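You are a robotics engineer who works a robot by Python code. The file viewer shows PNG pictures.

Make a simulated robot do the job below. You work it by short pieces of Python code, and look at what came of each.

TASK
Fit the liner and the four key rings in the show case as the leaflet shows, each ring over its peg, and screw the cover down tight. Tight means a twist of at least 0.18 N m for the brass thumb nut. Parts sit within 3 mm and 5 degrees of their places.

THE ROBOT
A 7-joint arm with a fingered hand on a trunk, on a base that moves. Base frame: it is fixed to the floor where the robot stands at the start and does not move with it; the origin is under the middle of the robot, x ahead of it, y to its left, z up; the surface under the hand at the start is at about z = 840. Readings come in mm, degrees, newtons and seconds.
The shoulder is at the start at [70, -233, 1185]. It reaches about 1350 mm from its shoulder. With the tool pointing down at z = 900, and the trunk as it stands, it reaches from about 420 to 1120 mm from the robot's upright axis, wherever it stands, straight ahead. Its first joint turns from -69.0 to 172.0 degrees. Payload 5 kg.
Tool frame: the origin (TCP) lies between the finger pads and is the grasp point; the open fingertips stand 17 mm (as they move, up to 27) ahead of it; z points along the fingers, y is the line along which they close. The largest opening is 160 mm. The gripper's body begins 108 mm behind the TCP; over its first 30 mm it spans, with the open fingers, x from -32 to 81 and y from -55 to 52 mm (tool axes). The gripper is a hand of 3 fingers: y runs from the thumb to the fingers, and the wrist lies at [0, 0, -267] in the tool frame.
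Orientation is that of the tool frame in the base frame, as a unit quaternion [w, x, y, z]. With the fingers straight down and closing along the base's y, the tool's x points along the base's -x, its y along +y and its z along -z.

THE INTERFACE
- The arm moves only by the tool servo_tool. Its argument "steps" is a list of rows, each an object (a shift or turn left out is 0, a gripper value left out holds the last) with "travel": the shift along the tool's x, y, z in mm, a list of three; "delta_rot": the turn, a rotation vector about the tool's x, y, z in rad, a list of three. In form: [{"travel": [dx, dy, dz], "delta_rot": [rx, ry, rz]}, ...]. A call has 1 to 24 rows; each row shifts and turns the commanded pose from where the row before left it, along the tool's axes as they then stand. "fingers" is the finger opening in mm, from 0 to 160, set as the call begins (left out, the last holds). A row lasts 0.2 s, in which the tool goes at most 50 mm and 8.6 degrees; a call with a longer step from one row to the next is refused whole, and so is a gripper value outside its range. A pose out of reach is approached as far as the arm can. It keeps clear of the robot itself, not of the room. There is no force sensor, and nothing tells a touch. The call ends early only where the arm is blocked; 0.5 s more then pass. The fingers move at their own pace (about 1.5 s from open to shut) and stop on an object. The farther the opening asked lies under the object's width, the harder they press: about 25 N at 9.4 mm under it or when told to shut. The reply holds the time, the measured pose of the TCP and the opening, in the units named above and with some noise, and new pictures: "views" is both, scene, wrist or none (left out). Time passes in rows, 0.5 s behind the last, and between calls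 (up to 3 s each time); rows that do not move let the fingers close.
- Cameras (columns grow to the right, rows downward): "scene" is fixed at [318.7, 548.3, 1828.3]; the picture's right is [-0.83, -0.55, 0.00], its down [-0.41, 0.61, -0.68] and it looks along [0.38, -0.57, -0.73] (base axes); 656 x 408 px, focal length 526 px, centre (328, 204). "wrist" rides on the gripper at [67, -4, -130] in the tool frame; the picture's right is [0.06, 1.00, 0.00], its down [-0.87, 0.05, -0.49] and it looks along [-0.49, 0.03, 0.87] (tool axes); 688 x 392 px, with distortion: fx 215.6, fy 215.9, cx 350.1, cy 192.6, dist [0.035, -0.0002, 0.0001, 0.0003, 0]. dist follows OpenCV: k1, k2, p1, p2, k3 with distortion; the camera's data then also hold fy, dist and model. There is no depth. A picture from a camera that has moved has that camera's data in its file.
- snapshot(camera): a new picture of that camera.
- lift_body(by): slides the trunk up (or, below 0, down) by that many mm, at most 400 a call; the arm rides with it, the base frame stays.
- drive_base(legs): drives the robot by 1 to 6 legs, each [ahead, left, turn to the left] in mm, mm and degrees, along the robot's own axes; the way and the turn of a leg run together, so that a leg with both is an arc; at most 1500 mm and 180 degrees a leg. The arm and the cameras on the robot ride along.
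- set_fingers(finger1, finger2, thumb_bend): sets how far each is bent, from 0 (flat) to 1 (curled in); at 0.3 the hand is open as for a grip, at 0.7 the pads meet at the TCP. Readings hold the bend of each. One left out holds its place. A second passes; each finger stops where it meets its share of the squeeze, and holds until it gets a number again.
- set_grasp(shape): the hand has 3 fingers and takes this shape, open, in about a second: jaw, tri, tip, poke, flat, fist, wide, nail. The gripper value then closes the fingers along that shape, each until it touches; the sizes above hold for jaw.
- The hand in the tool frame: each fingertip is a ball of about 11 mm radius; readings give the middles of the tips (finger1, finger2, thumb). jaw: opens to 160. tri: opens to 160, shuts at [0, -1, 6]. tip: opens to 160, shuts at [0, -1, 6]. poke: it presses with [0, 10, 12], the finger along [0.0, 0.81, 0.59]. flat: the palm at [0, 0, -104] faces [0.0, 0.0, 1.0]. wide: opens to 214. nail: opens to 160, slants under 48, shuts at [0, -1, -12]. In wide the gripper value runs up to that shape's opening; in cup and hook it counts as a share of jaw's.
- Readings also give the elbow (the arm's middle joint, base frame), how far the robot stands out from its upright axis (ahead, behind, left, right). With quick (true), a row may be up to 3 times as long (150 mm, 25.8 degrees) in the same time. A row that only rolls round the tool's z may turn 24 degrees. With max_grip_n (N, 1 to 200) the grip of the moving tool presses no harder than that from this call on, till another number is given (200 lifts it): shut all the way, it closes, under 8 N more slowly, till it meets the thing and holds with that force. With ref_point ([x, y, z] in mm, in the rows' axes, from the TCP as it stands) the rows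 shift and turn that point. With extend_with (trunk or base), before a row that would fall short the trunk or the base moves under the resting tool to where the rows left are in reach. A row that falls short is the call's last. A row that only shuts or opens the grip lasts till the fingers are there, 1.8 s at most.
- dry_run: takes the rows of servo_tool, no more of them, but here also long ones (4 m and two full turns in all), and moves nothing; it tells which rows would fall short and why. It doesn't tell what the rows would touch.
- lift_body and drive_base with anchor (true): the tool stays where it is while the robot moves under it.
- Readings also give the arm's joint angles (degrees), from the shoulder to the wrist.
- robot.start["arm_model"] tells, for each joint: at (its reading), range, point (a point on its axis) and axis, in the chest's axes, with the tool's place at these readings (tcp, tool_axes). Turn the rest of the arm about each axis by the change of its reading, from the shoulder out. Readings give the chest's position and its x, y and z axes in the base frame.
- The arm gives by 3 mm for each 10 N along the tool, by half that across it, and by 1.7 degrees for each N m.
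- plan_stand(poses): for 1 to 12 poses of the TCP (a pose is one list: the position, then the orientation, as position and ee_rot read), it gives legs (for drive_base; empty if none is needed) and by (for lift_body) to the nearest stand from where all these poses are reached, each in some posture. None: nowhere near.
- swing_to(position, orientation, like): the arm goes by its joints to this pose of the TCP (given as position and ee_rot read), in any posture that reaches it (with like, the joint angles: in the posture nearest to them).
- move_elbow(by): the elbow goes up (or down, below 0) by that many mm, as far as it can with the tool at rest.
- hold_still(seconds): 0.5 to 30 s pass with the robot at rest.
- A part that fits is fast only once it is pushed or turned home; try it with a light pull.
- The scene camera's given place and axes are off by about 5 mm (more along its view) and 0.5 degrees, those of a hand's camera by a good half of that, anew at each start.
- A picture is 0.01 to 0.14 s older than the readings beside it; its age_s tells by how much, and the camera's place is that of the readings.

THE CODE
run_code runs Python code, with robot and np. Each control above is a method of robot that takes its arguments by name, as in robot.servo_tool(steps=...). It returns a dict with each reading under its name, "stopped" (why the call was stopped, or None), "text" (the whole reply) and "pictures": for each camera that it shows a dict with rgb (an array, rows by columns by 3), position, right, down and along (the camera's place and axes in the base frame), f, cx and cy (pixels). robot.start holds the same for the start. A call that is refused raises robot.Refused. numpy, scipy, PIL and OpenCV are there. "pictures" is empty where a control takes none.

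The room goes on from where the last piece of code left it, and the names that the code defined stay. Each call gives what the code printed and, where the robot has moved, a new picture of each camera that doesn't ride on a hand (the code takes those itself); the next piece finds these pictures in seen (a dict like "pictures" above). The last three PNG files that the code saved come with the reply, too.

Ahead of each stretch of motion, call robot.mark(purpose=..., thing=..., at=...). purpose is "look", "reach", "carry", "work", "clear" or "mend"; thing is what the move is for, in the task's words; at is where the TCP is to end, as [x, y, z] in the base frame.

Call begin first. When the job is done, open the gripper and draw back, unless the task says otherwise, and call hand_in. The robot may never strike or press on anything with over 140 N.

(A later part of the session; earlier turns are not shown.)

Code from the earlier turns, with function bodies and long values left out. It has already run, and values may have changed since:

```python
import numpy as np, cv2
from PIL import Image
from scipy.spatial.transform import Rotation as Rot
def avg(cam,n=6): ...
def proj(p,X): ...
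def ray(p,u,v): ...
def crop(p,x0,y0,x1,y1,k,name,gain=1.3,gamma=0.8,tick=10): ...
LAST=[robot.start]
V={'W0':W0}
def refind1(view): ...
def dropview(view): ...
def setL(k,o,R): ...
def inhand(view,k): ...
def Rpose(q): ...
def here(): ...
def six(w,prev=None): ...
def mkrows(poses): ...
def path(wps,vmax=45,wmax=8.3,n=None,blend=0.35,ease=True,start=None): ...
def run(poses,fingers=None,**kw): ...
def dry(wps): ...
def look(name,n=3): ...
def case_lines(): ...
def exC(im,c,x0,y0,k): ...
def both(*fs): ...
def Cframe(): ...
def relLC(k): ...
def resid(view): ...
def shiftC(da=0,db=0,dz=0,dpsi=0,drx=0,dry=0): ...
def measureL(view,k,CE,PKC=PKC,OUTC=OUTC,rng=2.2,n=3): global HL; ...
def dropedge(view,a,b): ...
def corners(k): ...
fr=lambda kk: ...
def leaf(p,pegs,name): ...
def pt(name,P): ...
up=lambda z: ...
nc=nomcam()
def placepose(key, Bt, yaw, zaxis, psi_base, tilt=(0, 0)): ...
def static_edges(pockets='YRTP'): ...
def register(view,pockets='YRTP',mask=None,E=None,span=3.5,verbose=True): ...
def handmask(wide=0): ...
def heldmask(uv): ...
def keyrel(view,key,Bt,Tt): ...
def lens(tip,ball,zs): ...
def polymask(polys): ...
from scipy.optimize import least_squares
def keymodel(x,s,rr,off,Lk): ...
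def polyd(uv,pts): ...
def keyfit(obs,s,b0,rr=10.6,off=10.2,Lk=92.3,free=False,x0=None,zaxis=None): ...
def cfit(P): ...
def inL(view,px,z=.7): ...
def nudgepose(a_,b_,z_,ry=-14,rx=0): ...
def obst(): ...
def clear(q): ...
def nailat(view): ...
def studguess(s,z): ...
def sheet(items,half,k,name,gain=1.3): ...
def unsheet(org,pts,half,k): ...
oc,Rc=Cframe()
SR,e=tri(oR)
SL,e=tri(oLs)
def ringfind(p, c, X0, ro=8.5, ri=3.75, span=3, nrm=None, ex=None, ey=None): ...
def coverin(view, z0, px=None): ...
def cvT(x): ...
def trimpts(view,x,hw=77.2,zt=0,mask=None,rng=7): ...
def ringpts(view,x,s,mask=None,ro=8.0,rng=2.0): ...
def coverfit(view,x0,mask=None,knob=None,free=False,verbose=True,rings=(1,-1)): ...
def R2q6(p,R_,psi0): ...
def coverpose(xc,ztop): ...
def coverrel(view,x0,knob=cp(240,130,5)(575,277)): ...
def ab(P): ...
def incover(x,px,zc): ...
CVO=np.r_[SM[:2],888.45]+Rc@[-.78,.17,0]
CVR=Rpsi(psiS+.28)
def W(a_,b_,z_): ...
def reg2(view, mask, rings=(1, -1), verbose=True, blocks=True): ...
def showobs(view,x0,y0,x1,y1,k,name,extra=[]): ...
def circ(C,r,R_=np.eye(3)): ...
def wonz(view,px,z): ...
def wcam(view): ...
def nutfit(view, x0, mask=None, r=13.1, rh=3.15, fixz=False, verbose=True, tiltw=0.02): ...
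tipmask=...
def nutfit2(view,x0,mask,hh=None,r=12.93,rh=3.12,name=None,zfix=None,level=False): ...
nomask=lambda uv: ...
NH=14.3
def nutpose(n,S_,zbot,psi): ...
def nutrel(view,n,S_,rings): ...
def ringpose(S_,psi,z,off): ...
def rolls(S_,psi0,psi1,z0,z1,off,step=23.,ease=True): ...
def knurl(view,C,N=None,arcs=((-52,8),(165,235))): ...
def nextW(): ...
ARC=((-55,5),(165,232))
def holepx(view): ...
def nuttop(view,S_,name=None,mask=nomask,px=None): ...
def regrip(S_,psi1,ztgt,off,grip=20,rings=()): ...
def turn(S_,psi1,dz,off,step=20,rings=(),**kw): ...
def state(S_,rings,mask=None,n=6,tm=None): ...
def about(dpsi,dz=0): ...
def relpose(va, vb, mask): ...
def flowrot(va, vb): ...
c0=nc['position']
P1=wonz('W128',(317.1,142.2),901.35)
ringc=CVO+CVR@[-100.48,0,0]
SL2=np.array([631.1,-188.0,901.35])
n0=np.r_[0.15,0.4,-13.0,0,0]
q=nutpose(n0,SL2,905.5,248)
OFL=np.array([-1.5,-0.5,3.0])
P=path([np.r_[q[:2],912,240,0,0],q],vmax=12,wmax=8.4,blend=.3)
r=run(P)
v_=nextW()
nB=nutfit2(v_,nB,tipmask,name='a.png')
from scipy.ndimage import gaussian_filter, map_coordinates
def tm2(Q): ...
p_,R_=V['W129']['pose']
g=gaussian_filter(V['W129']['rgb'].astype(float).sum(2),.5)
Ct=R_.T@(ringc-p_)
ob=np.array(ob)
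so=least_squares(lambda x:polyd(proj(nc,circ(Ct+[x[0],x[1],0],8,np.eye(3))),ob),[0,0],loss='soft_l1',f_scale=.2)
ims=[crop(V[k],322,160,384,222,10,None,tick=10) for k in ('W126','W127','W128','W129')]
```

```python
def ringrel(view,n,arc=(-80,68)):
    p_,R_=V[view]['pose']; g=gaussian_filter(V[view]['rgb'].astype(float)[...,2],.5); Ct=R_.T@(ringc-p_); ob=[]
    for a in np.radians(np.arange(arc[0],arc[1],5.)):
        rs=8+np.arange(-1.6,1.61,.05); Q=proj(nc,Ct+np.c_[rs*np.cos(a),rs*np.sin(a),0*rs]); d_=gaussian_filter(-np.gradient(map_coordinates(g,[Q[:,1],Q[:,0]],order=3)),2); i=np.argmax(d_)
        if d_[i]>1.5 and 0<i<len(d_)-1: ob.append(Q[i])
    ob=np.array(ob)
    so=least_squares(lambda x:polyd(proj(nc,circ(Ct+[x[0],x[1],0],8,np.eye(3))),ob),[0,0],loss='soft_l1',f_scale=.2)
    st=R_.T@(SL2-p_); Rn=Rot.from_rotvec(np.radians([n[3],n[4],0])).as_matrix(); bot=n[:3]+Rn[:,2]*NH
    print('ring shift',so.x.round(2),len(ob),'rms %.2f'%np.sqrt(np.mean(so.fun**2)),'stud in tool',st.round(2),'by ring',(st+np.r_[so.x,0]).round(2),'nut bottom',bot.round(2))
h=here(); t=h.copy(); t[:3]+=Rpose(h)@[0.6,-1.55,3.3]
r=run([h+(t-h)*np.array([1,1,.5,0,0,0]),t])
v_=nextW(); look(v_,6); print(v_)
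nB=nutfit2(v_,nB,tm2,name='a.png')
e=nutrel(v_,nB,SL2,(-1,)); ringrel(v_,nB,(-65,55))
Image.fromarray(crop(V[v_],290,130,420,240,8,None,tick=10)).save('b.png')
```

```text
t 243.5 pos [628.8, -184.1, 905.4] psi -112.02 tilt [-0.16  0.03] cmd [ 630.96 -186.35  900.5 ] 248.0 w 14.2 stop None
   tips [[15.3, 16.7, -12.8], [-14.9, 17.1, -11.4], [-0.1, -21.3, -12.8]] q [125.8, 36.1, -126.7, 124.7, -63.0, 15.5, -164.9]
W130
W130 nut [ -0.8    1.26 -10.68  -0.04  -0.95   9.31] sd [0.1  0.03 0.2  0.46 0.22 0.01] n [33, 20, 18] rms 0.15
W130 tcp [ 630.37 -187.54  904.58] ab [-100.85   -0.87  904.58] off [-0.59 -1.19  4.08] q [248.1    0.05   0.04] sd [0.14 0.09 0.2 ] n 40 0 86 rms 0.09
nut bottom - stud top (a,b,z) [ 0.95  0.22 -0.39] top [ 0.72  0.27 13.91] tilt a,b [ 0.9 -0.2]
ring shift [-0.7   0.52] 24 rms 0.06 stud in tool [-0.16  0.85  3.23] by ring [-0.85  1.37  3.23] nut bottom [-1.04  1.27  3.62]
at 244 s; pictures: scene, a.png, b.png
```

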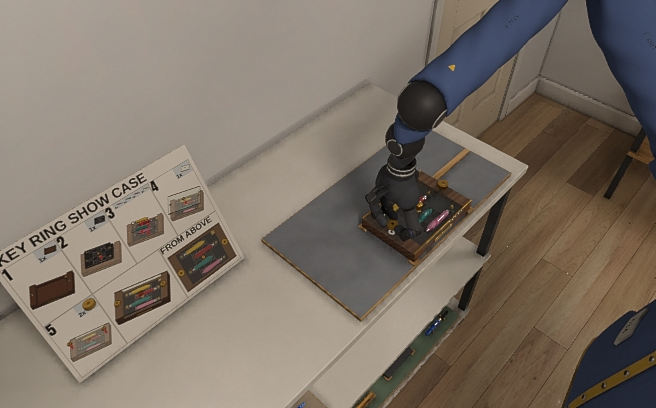

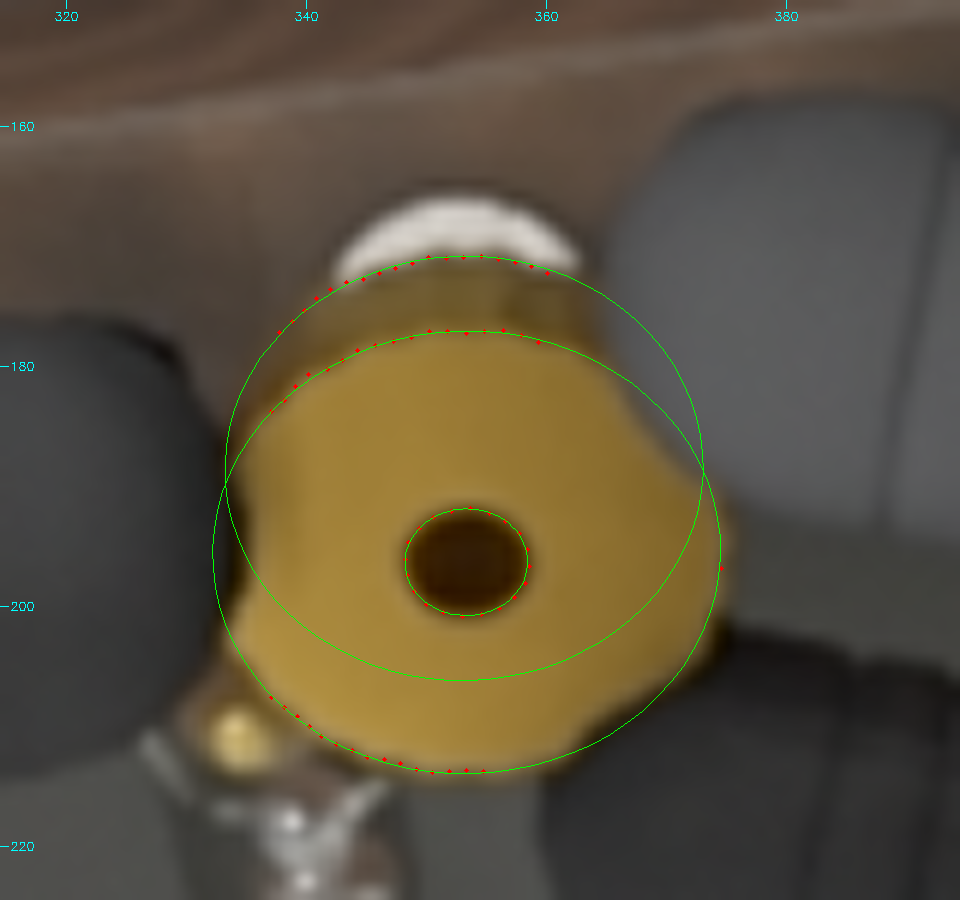

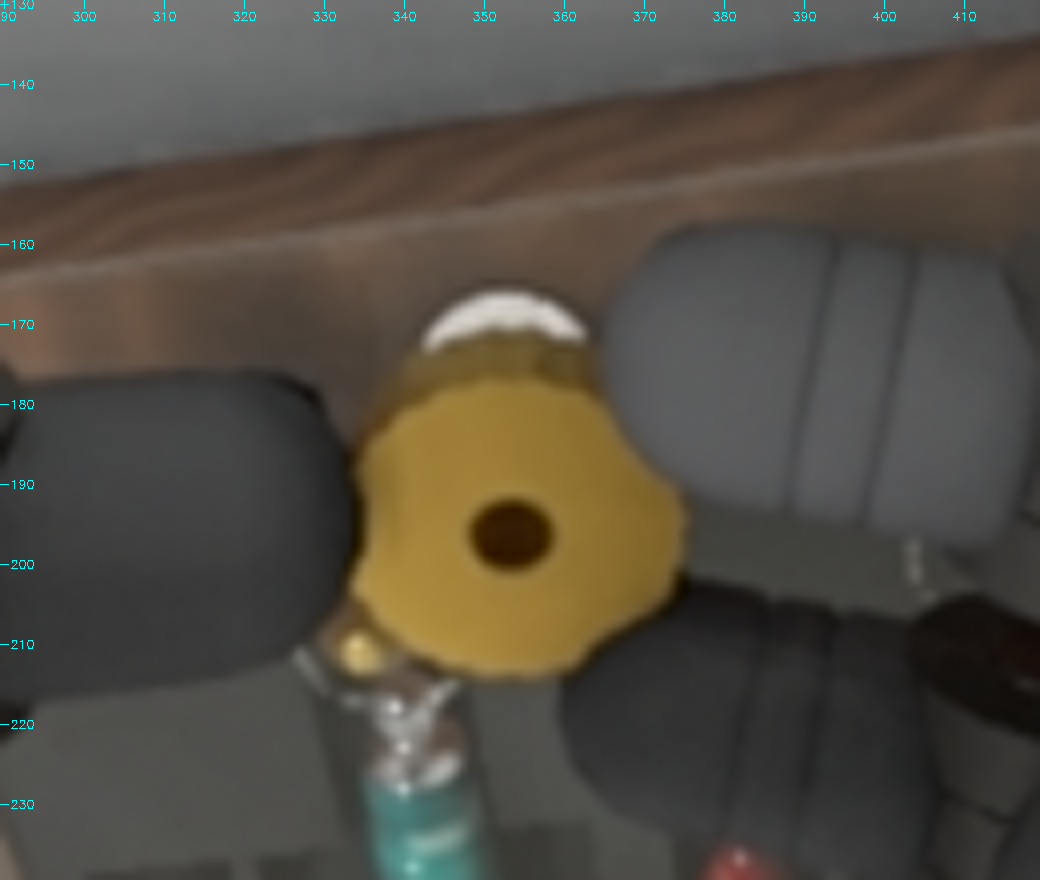

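```python
h=here(); t=h.copy(); t[:3]+=Rpose(h)@[0.2,0.0,6.0]
r=run([h+(t-h)*f for f in (.3,.65,1)])
v_=nextW(); look(v_,6); print(v_)
nB=nutfit2(v_,nB,tm2,name='a.png')
e=nutrel(v_,nB,SL2,(-1,))
Image.fromarray(crop(V[v_],290,130,420,240,8,None,tick=10)).save('b.png')
```

```text
t 244.5 pos [629.4, -184.1, 899.7] psi -112.02 tilt [-0.16  0.03] cmd [ 631.04 -186.17  894.5 ] 248.0 w 14.5 stop None
   tips [[15.3, 16.7, -12.8], [-14.7, 17.1, -12.5], [-0.1, -21.3, -12.8]] q [125.3, 36.1, -126.8, 124.7, -62.8, 14.9, -164.9]
W131
W131 nut [ -0.63   1.23 -11.61  -0.24  -4.79   9.31] sd [0.13 0.04 0.25 0.71 0.34 0.02] n [35, 20, 17] rms 0.20
W131 tcp [ 629.81 -187.75  899.  ] ab [-100.55   -1.38  899.  ] off [-1.23 -1.58  4.5 ] q [248.07   0.08   0.05] sd [0.14 0.09 0.18] n 41 0 78 rms 0.08
nut bottom - stud top (a,b,z) [ 2.03 -0.44 -4.99] top [ 0.86 -0.23  9.26] tilt a,b [ 4.7 -0.8]
at 245 s; pictures: scene, a.png, b.png
```

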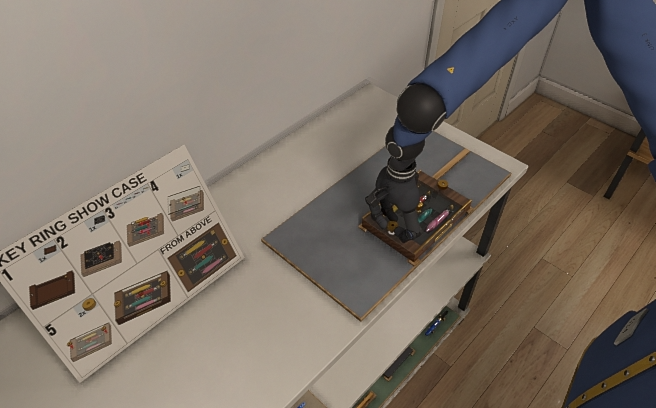

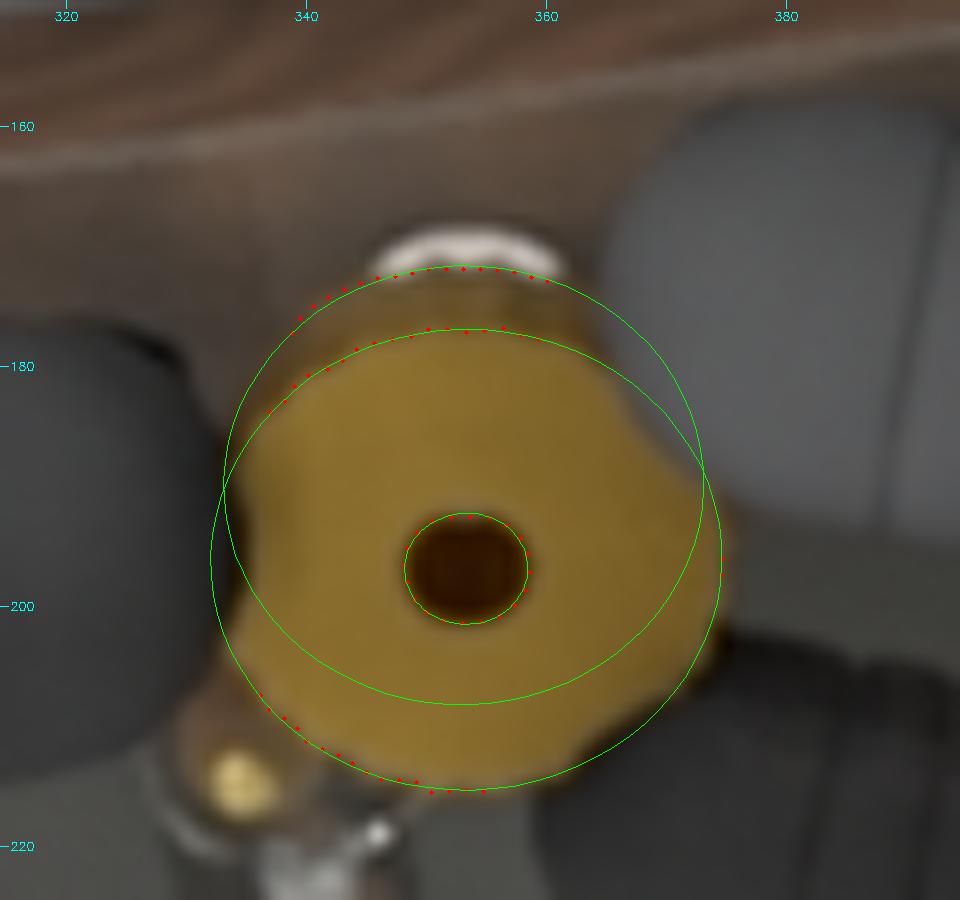

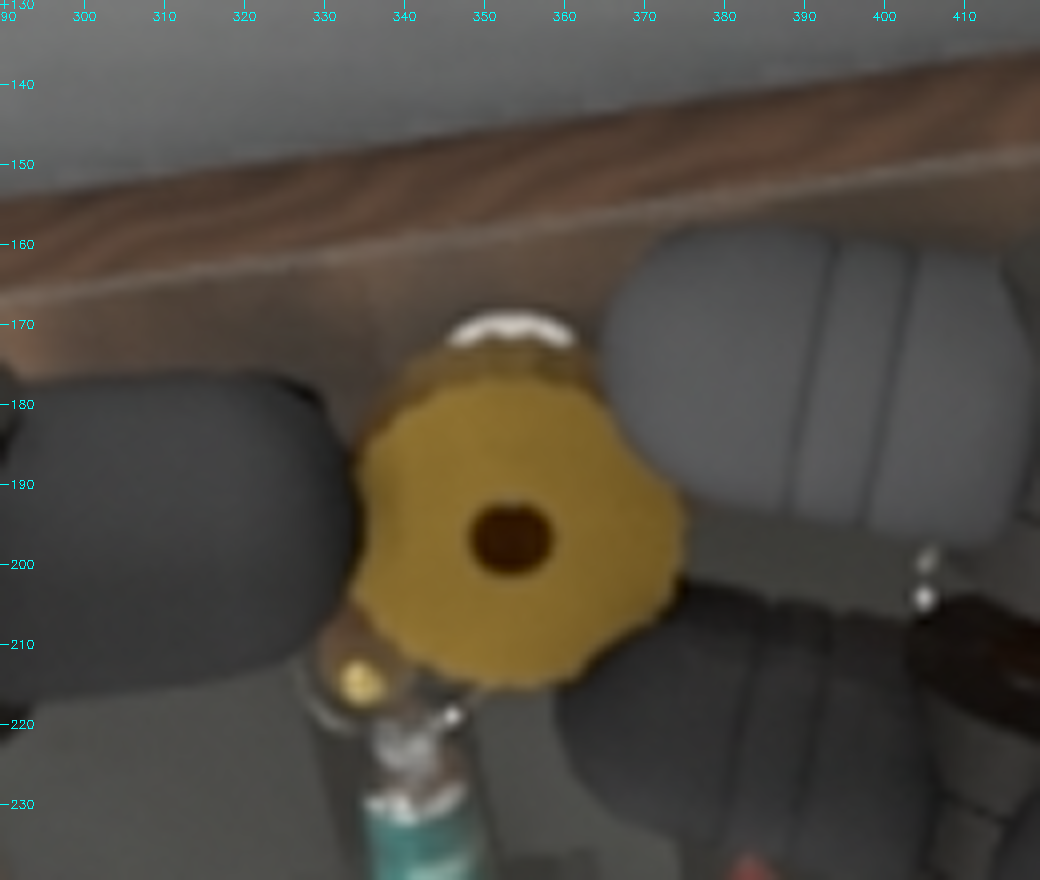

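```python
ringrel('W131',nB,(-45,35))
for k in ('W93','W94','W95','W96','W97'):
    px=holepx(k); d=ray(nc,*px); x0=np.r_[c0+d*(-6.5-c0[2])/d[2],-5,0]
    n_=nutfit2(k,x0,tipmask); p_,R_=V[k]['pose']; Rn=R_@Rot.from_rotvec(np.radians([n_[3],n_[4],0])).as_matrix(); top=p_+R_@n_[:3]
    print('   top',(Rc.T@(top-SR)).round(2),'tilt',np.degrees(Rc.T@Rn[:,2])[:2].round(1))
ims=[crop(V[k],322,160,384,222,10,None,tick=10) for k in ('W129','W130','W131','W96')]
Image.fromarray(np.vstack([np.hstack(ims[:2]),np.hstack(ims[2:])])).save('a.png')
sc=avg('scene',10); Image.fromarray(crop(sc,365,205,425,255,18,None,tick=10)).save('b.png')
```

```text
ring shift [-0.61  0.45] 16 rms 0.08 stud in tool [ 0.25  1.29 -2.35] by ring [-0.35  1.74 -2.35] nut bottom [-1.82  1.29  2.64]
W93 nut [-0.93  0.63 -3.64 -5.36 -0.35  9.31] sd [0.11 0.03 0.22 0.56 0.26 0.02] n [46, 20, 16] rms 0.18
   top [-2.42  1.16 16.82] tilt [-1.7  0.2]
W94 nut [-1.36  0.67 -2.82 -5.5  -1.15  9.31] sd [0.1  0.03 0.2  0.57 0.25 0.02] n [46, 20, 16] rms 0.17
   top [-1.59 -0.01 12.62] tilt [-2.5  0. ]
W95 nut [-0.37  0.43 -4.63 -5.29  0.92  9.32] sd [0.15 0.04 0.3  0.77 0.35 0.02] n [47, 20, 17] rms 0.25
   top [-0.05 -0.03  8.88] tilt [-0.5  0.4]
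W96 nut [-0.19  0.35 -4.86 -5.05  1.91  9.32] sd [0.1  0.03 0.2  0.51 0.24 0.02] n [46, 20, 17] rms 0.17
   top [-0.38  0.03  6.85] tilt [0.5 0.7]
W97 nut [ 0.4   0.13 -3.83 -6.2   1.48  9.32] sd [0.13 0.04 0.26 0.75 0.31 0.02] n [44, 20, 17] rms 0.22
   top [-0.08  0.67  3.39] tilt [ 0.2 -0.5]
at 245 s; pictures: a.png, b.png
```

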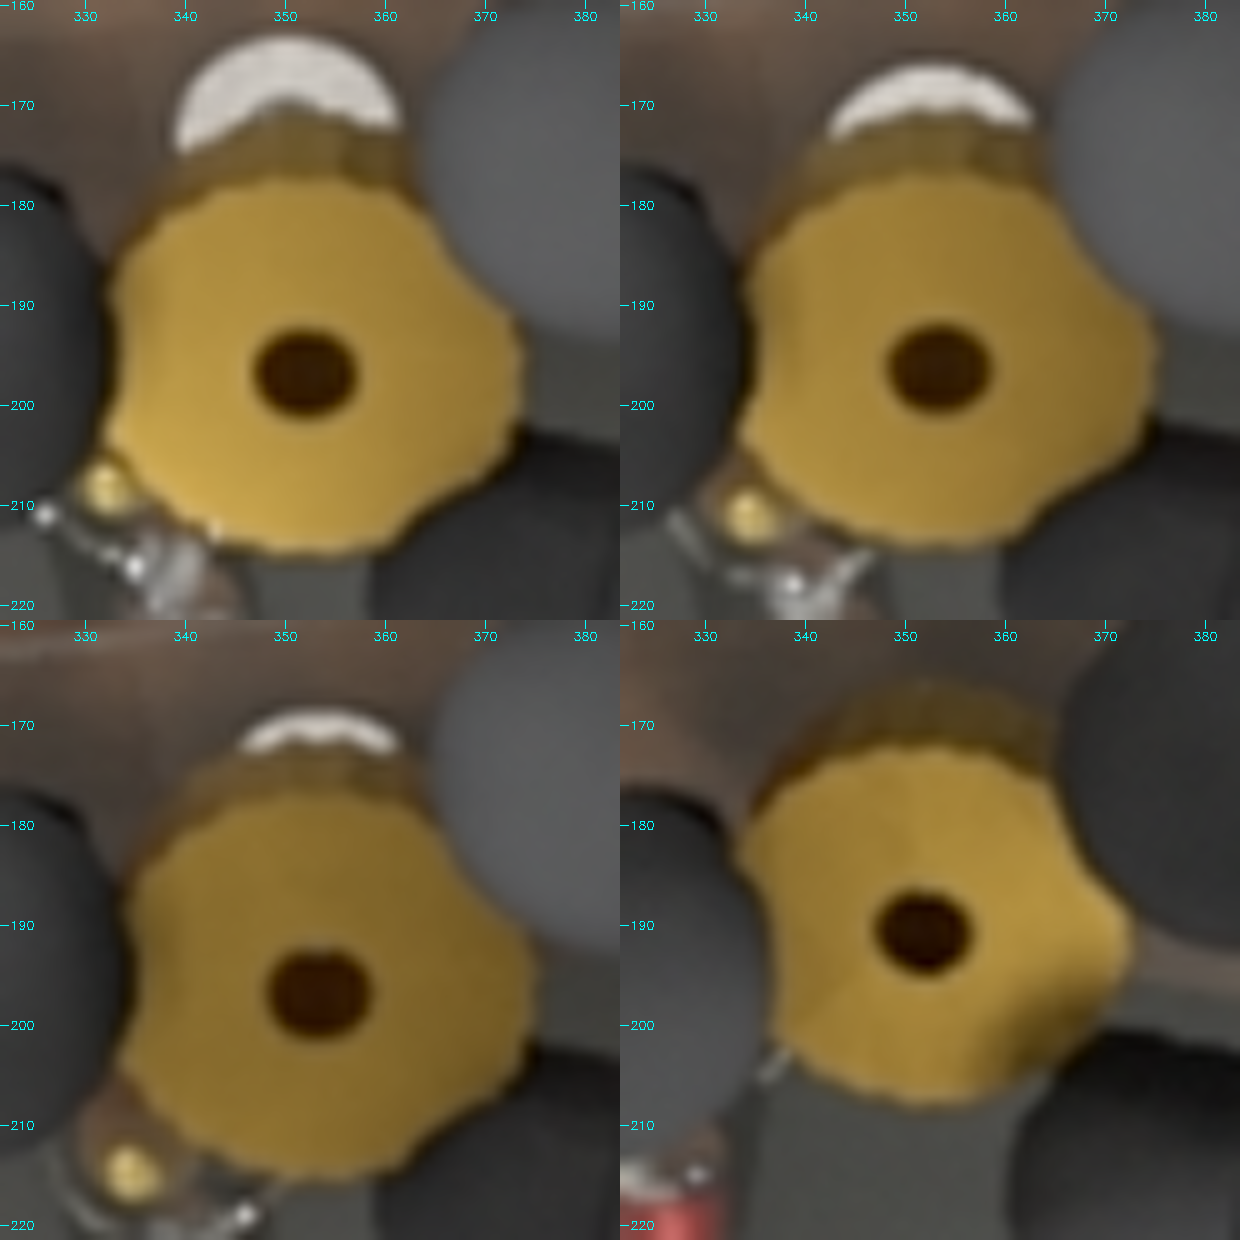

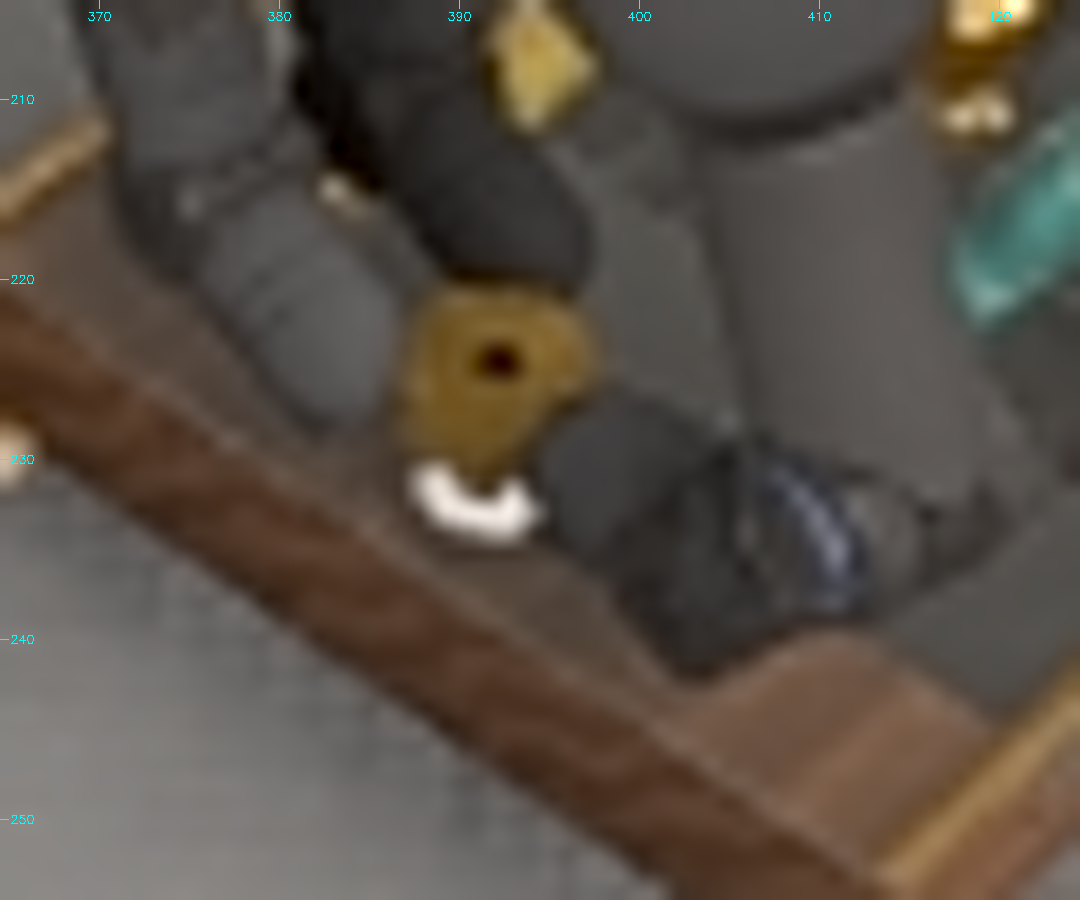

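```python
h=here(); t=h.copy(); t[:3]+=Rpose(h)@[-0.8,0.1,4.0]
r=run([h+(t-h)*np.array([1,1,.4,0,0,0]),t])
v_=nextW(); look(v_,6); print(v_)
nB=nutfit2(v_,nB,tm2,name='a.png')
e=nutrel(v_,nB,SL2,(-1,))
Image.fromarray(crop(V[v_],290,130,420,240,8,None,tick=10)).save('b.png')
```

```text
t 245.2 pos [628.5, -184.0, 894.5] psi -112.02 tilt [-0.16  0.03] cmd [ 630.83 -186.95  890.5 ] 248.0 w 15.0 stop None
   tips [[15.3, 16.7, -12.8], [-14.7, 17.1, -12.5], [-0.1, -21.3, -12.8]] q [125.0, 36.1, -126.9, 124.7, -62.7, 14.5, -164.9]
W132
W132 nut [ -0.02   1.08 -13.17  -0.19  -4.03   9.32] sd [0.1  0.03 0.19 0.52 0.24 0.02] n [35, 20, 18] rms 0.16
W132 tcp [ 630.14 -187.89  894.82] ab [-100.47   -1.03  894.82] off [-0.69 -0.95  4.32] q [248.1    0.04   0.11] sd [0.15 0.1  0.2 ] n 40 0 75 rms 0.08
nut bottom - stud top (a,b,z) [ 1.3  -0.08 -7.63] top [0.34 0.09 6.63] tilt a,b [ 3.9 -0.7]
at 245 s; pictures: scene, a.png, b.png
```

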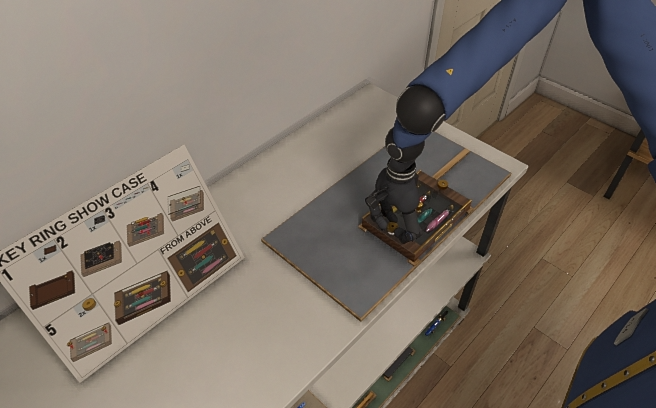

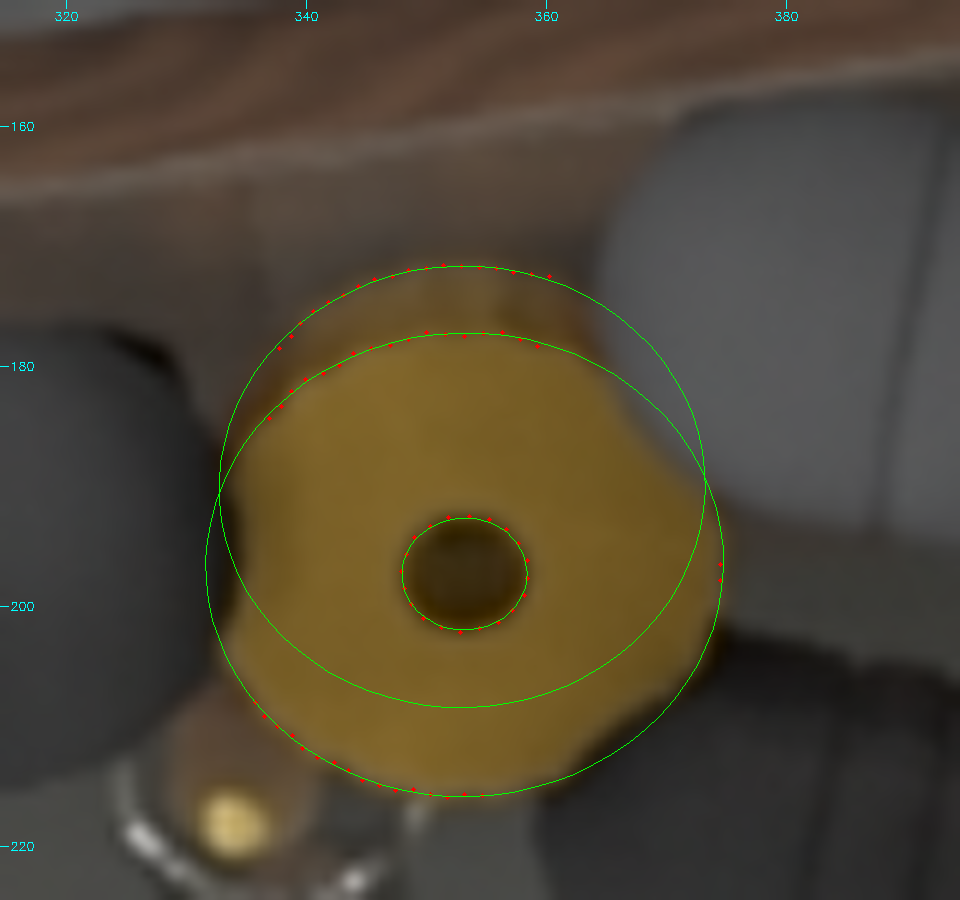

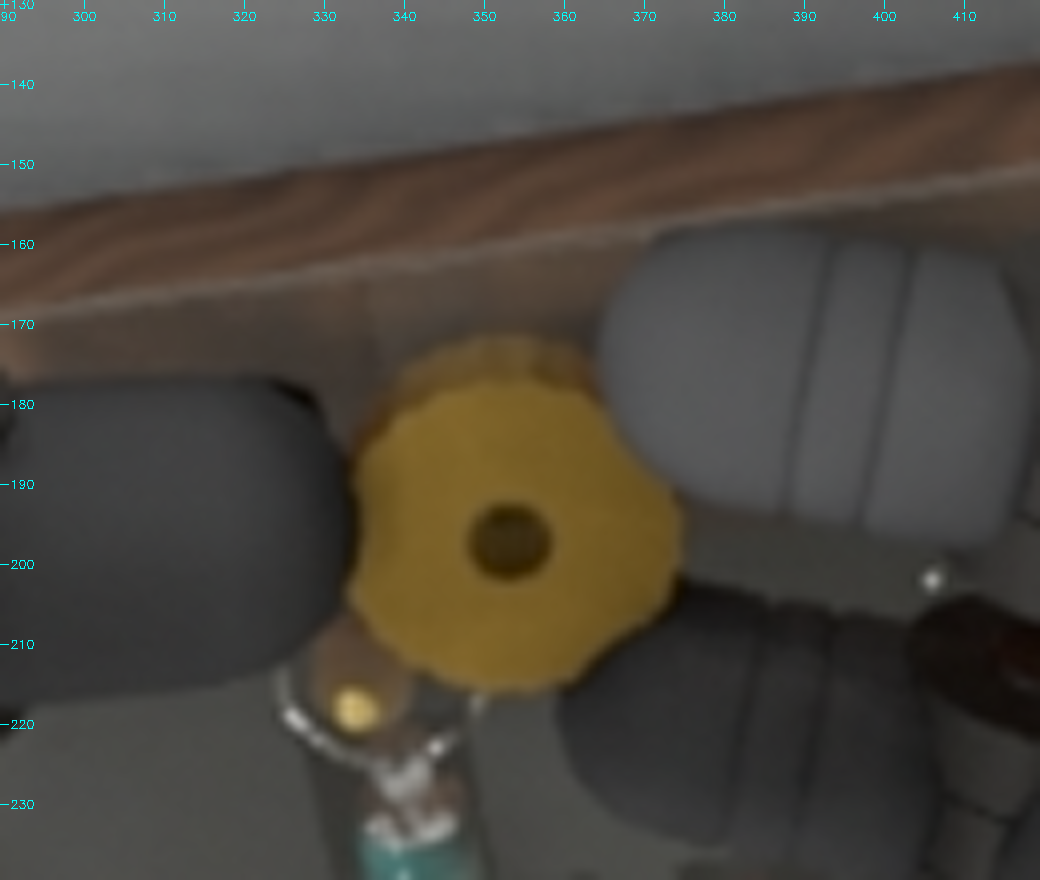

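```python
h=here(); t=h.copy(); t[:3]+=Rpose(h)@[0,0,3.3]
r=run([h+(t-h)*.5,t])
v_=nextW(); look(v_,6); print(v_)
nB=nutfit2(v_,nB,tm2,name='a.png')
e=nutrel(v_,nB,SL2,(-1,))
Image.fromarray(crop(V[v_],290,130,420,240,8,None,tick=10)).save('b.png')
```

```text
t 246.1 pos [628.2, -184.6, 891.9] psi -112.02 tilt [-0.06  0.1 ] cmd [ 630.83 -186.95  887.2 ] 248.0 w 15.0 stop None
   tips [[15.3, 16.7, -12.8], [-14.7, 17.1, -12.5], [-0.1, -21.3, -12.8]] q [124.7, 36.1, -127.0, 124.7, -62.6, 14.1, -164.9]
W133
W133 nut [ -0.39   1.16 -13.99  -0.4    0.73   9.32] sd [0.11 0.03 0.21 0.48 0.24 0.02] n [34, 20, 17] rms 0.16
W133 tcp [ 630.04 -188.51  891.66] ab [-99.84  -1.02 891.66] off [-0.79 -1.56  4.46] q [248.09  -0.01   0.15] sd [0.12 0.09 0.16] n 42 0 73 rms 0.08
nut bottom - stud top (a,b,z) [ 1.15  0.23 -9.99] top [1.34 0.08 4.3 ] tilt a,b [-0.8  0.6]
at 246 s; pictures: scene, a.png, b.png
```

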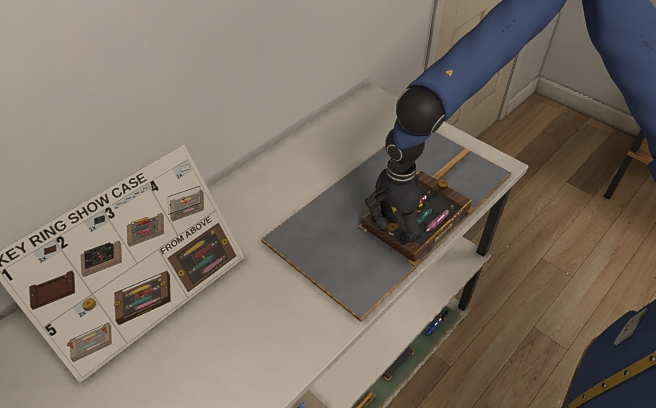

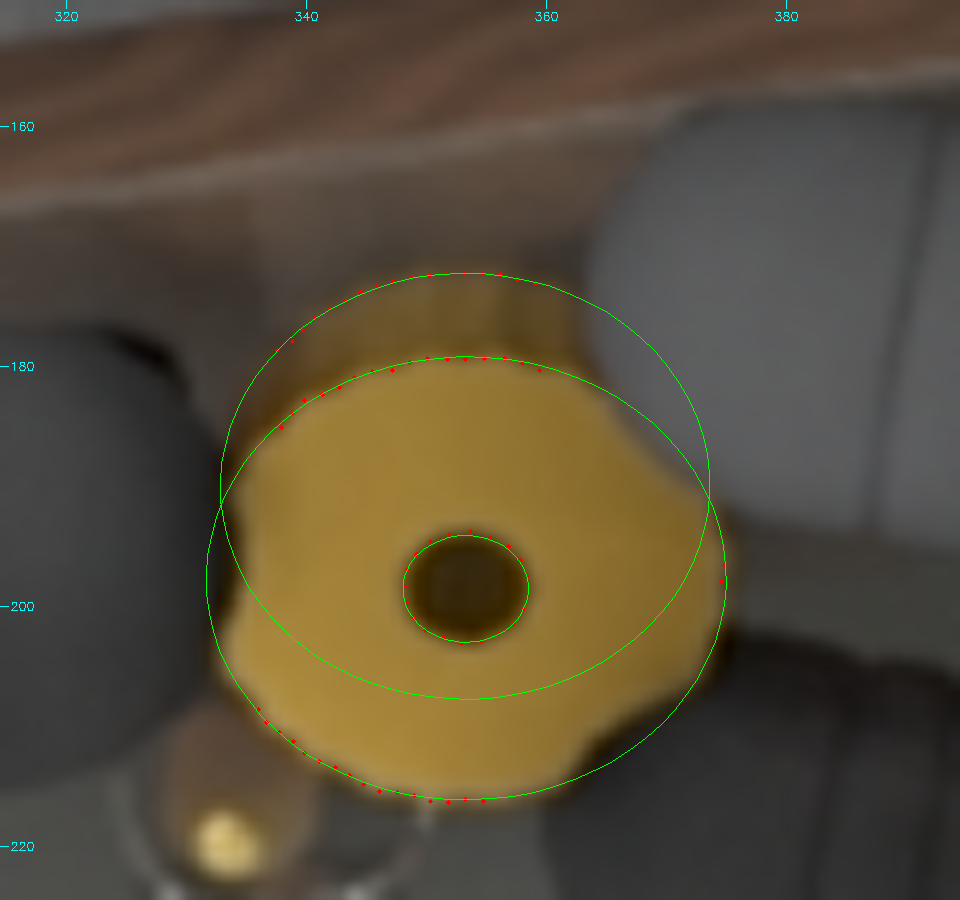

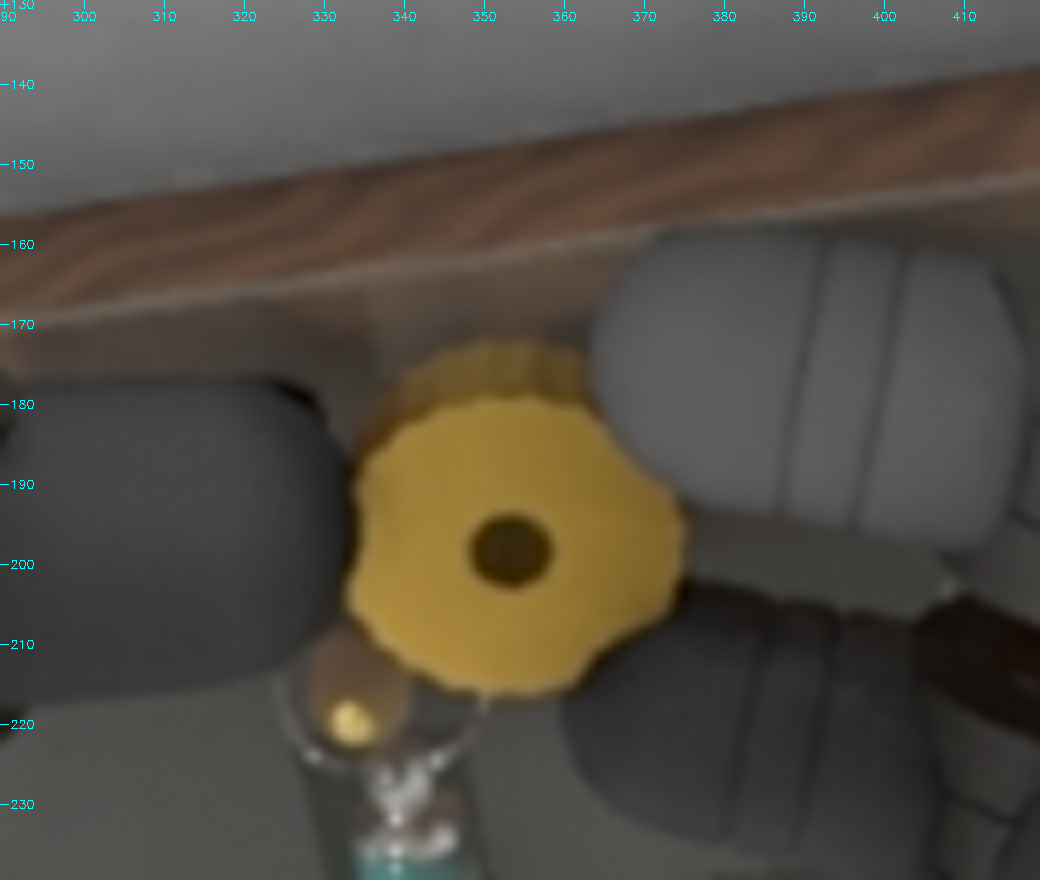

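```python
robot.mark(purpose='work',thing='second brass thumb nut',at=[float(SL2[0]),float(SL2[1]),889.5])
OFL=np.array([-0.8,-0.2,4.2])
print(ringpose(SL2,248,here()[2]+OFL[2],OFL), here())
v_=turn(SL2,80,-0.47,OFL,step=20,rings=(),fingers=0,max_grip_n=20); print(v_)
Image.fromarray(crop(V[v_],0,0,688,392,2,None,tick=40)).save('c.png')
Image.fromarray(crop(V[v_],290,130,420,240,8,None,tick=10)).save('b.png')
```

```text
[ 630 -187  887  248    0    0] [ 630.83 -186.95  887.2   248.      0.      0.  ]
t 248.5 pos [632.4, -186.5, 891.8] psi 79.86 tilt [-0.06  0.25] cmd [ 633.18 -188.03  886.73] 80.0 w 13.5 stop None
   tips [[15.3, 15.4, -13.2], [-15.4, 16.9, -12.8], [-0.3, -20.4, -14.3]] q [117.9, 39.5, -117.8, 123.9, -70.5, 12.3, 1.4]
W134 tcp [ 632.45 -187.49  890.76] ab [-101.26    1.17  890.76] off [-0.73  0.53  4.03] q [80.16  0.01 -0.21] sd [0.3  1.49 0.12] n 37 0 0 rms 0.08
W134 nut [ -0.39   1.33 -13.95  -0.53   0.43   9.31] sd [0.14 0.04 0.28 0.73 0.33 0.02] n [26, 20, 18] rms 0.20
nut top by size [ -1.07  -0.1  904.71] on axis z 906.47
knurl [(np.float64(2.35), np.float64(5.1)), (np.float64(2.69), np.float64(2.9))]
W134
at 249 s; pictures: scene, c.png, b.png
```

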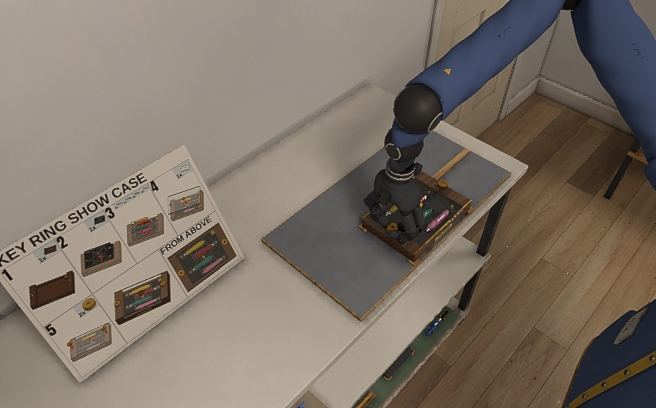

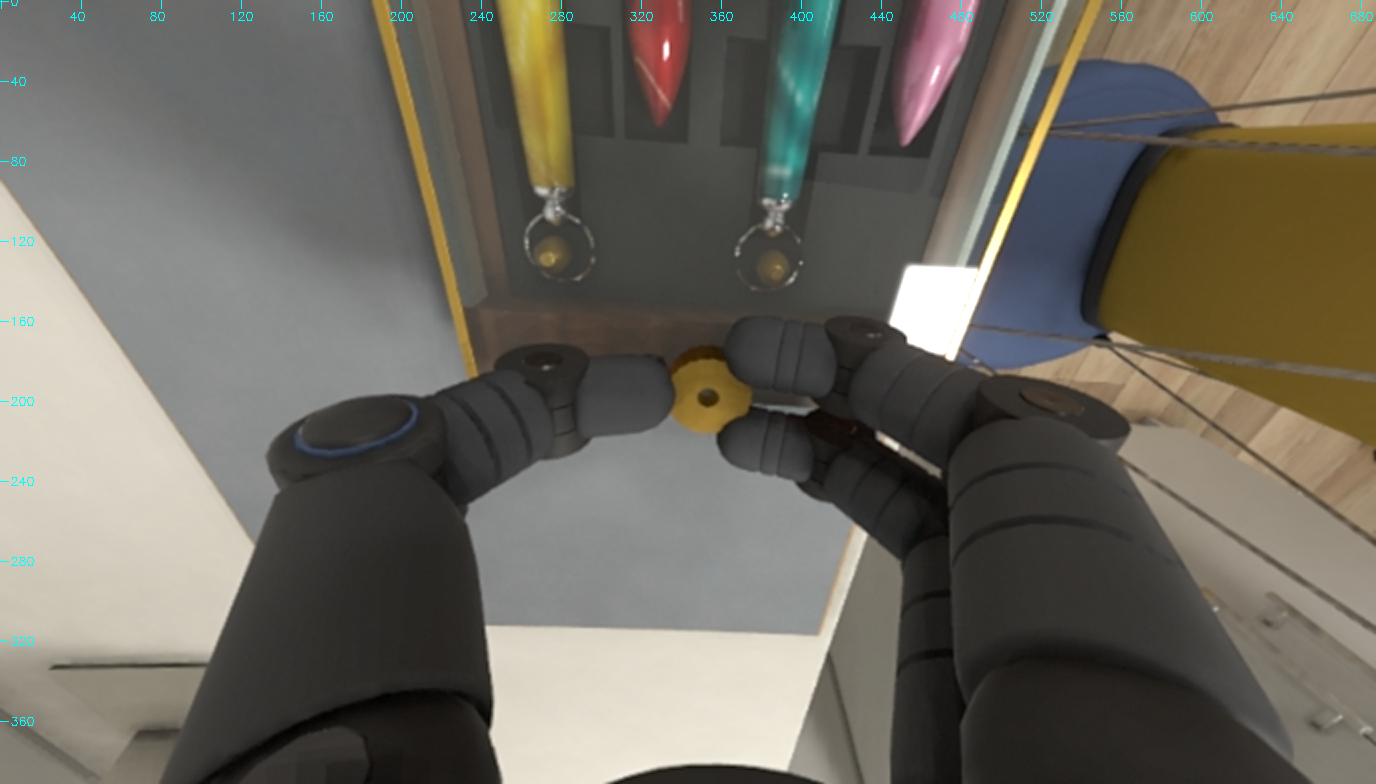

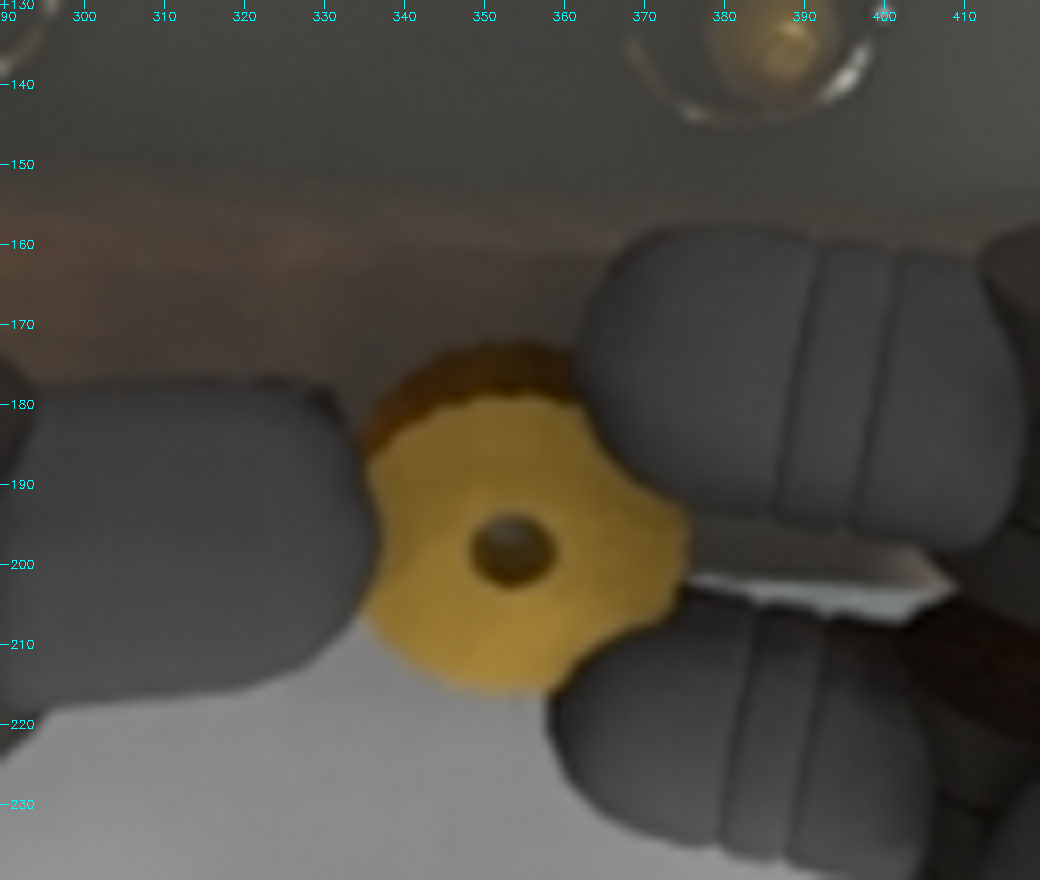

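```python
print(knurl('W133',nB[:3],24,arcs=ARC))
v_=turn(SL2,-86,-0.46,OFL,step=22,rings=()); print(v_, LAST[-1]['text'].split('\n')[9])
Image.fromarray(crop(V[v_],0,0,688,392,2,None,tick=40)).save('c.png')
Image.fromarray(crop(V[v_],290,130,420,240,8,None,tick=10)).save('b.png')
```

```text
[(np.float64(3.96), np.float64(4.7)), (np.float64(3.46), np.float64(9.1))]
t 250.7 pos [629.2, -185.1, 890.2] psi -86.35 tilt [0.16 0.17] cmd [ 630.6  -187.89  886.27] -86.0 w 13.5 stop None
   tips [[15.3, 15.4, -13.2], [-15.4, 16.9, -12.8], [-0.3, -20.4, -14.3]] q [115.8, 40.3, -114.7, 124.2, -73.1, 11.7, 167.9]
W135 tcp [ 629.91 -188.7   890.16] ab [-99.64  -1.12 890.16] off [-0.7  -0.8   3.89] q [-85.88  -0.24   0.08] sd [0.11 0.09 0.16] n 43 0 65 rms 0.11
W135 nut [ -0.24   1.14 -14.62  -0.29   0.75   9.32] sd [0.1  0.03 0.19 0.45 0.23 0.02] n [39, 20, 18] rms 0.16
nut top by size [  0.88   0.06 904.79] on axis z 906.20
knurl [(np.float64(2.54), np.float64(2.4)), (np.float64(2.64), np.float64(4.0))]
W135 joints allow a turn about the tool's z of: [0.0, -340.0]
at 251 s; pictures: scene, c.png, b.png
```

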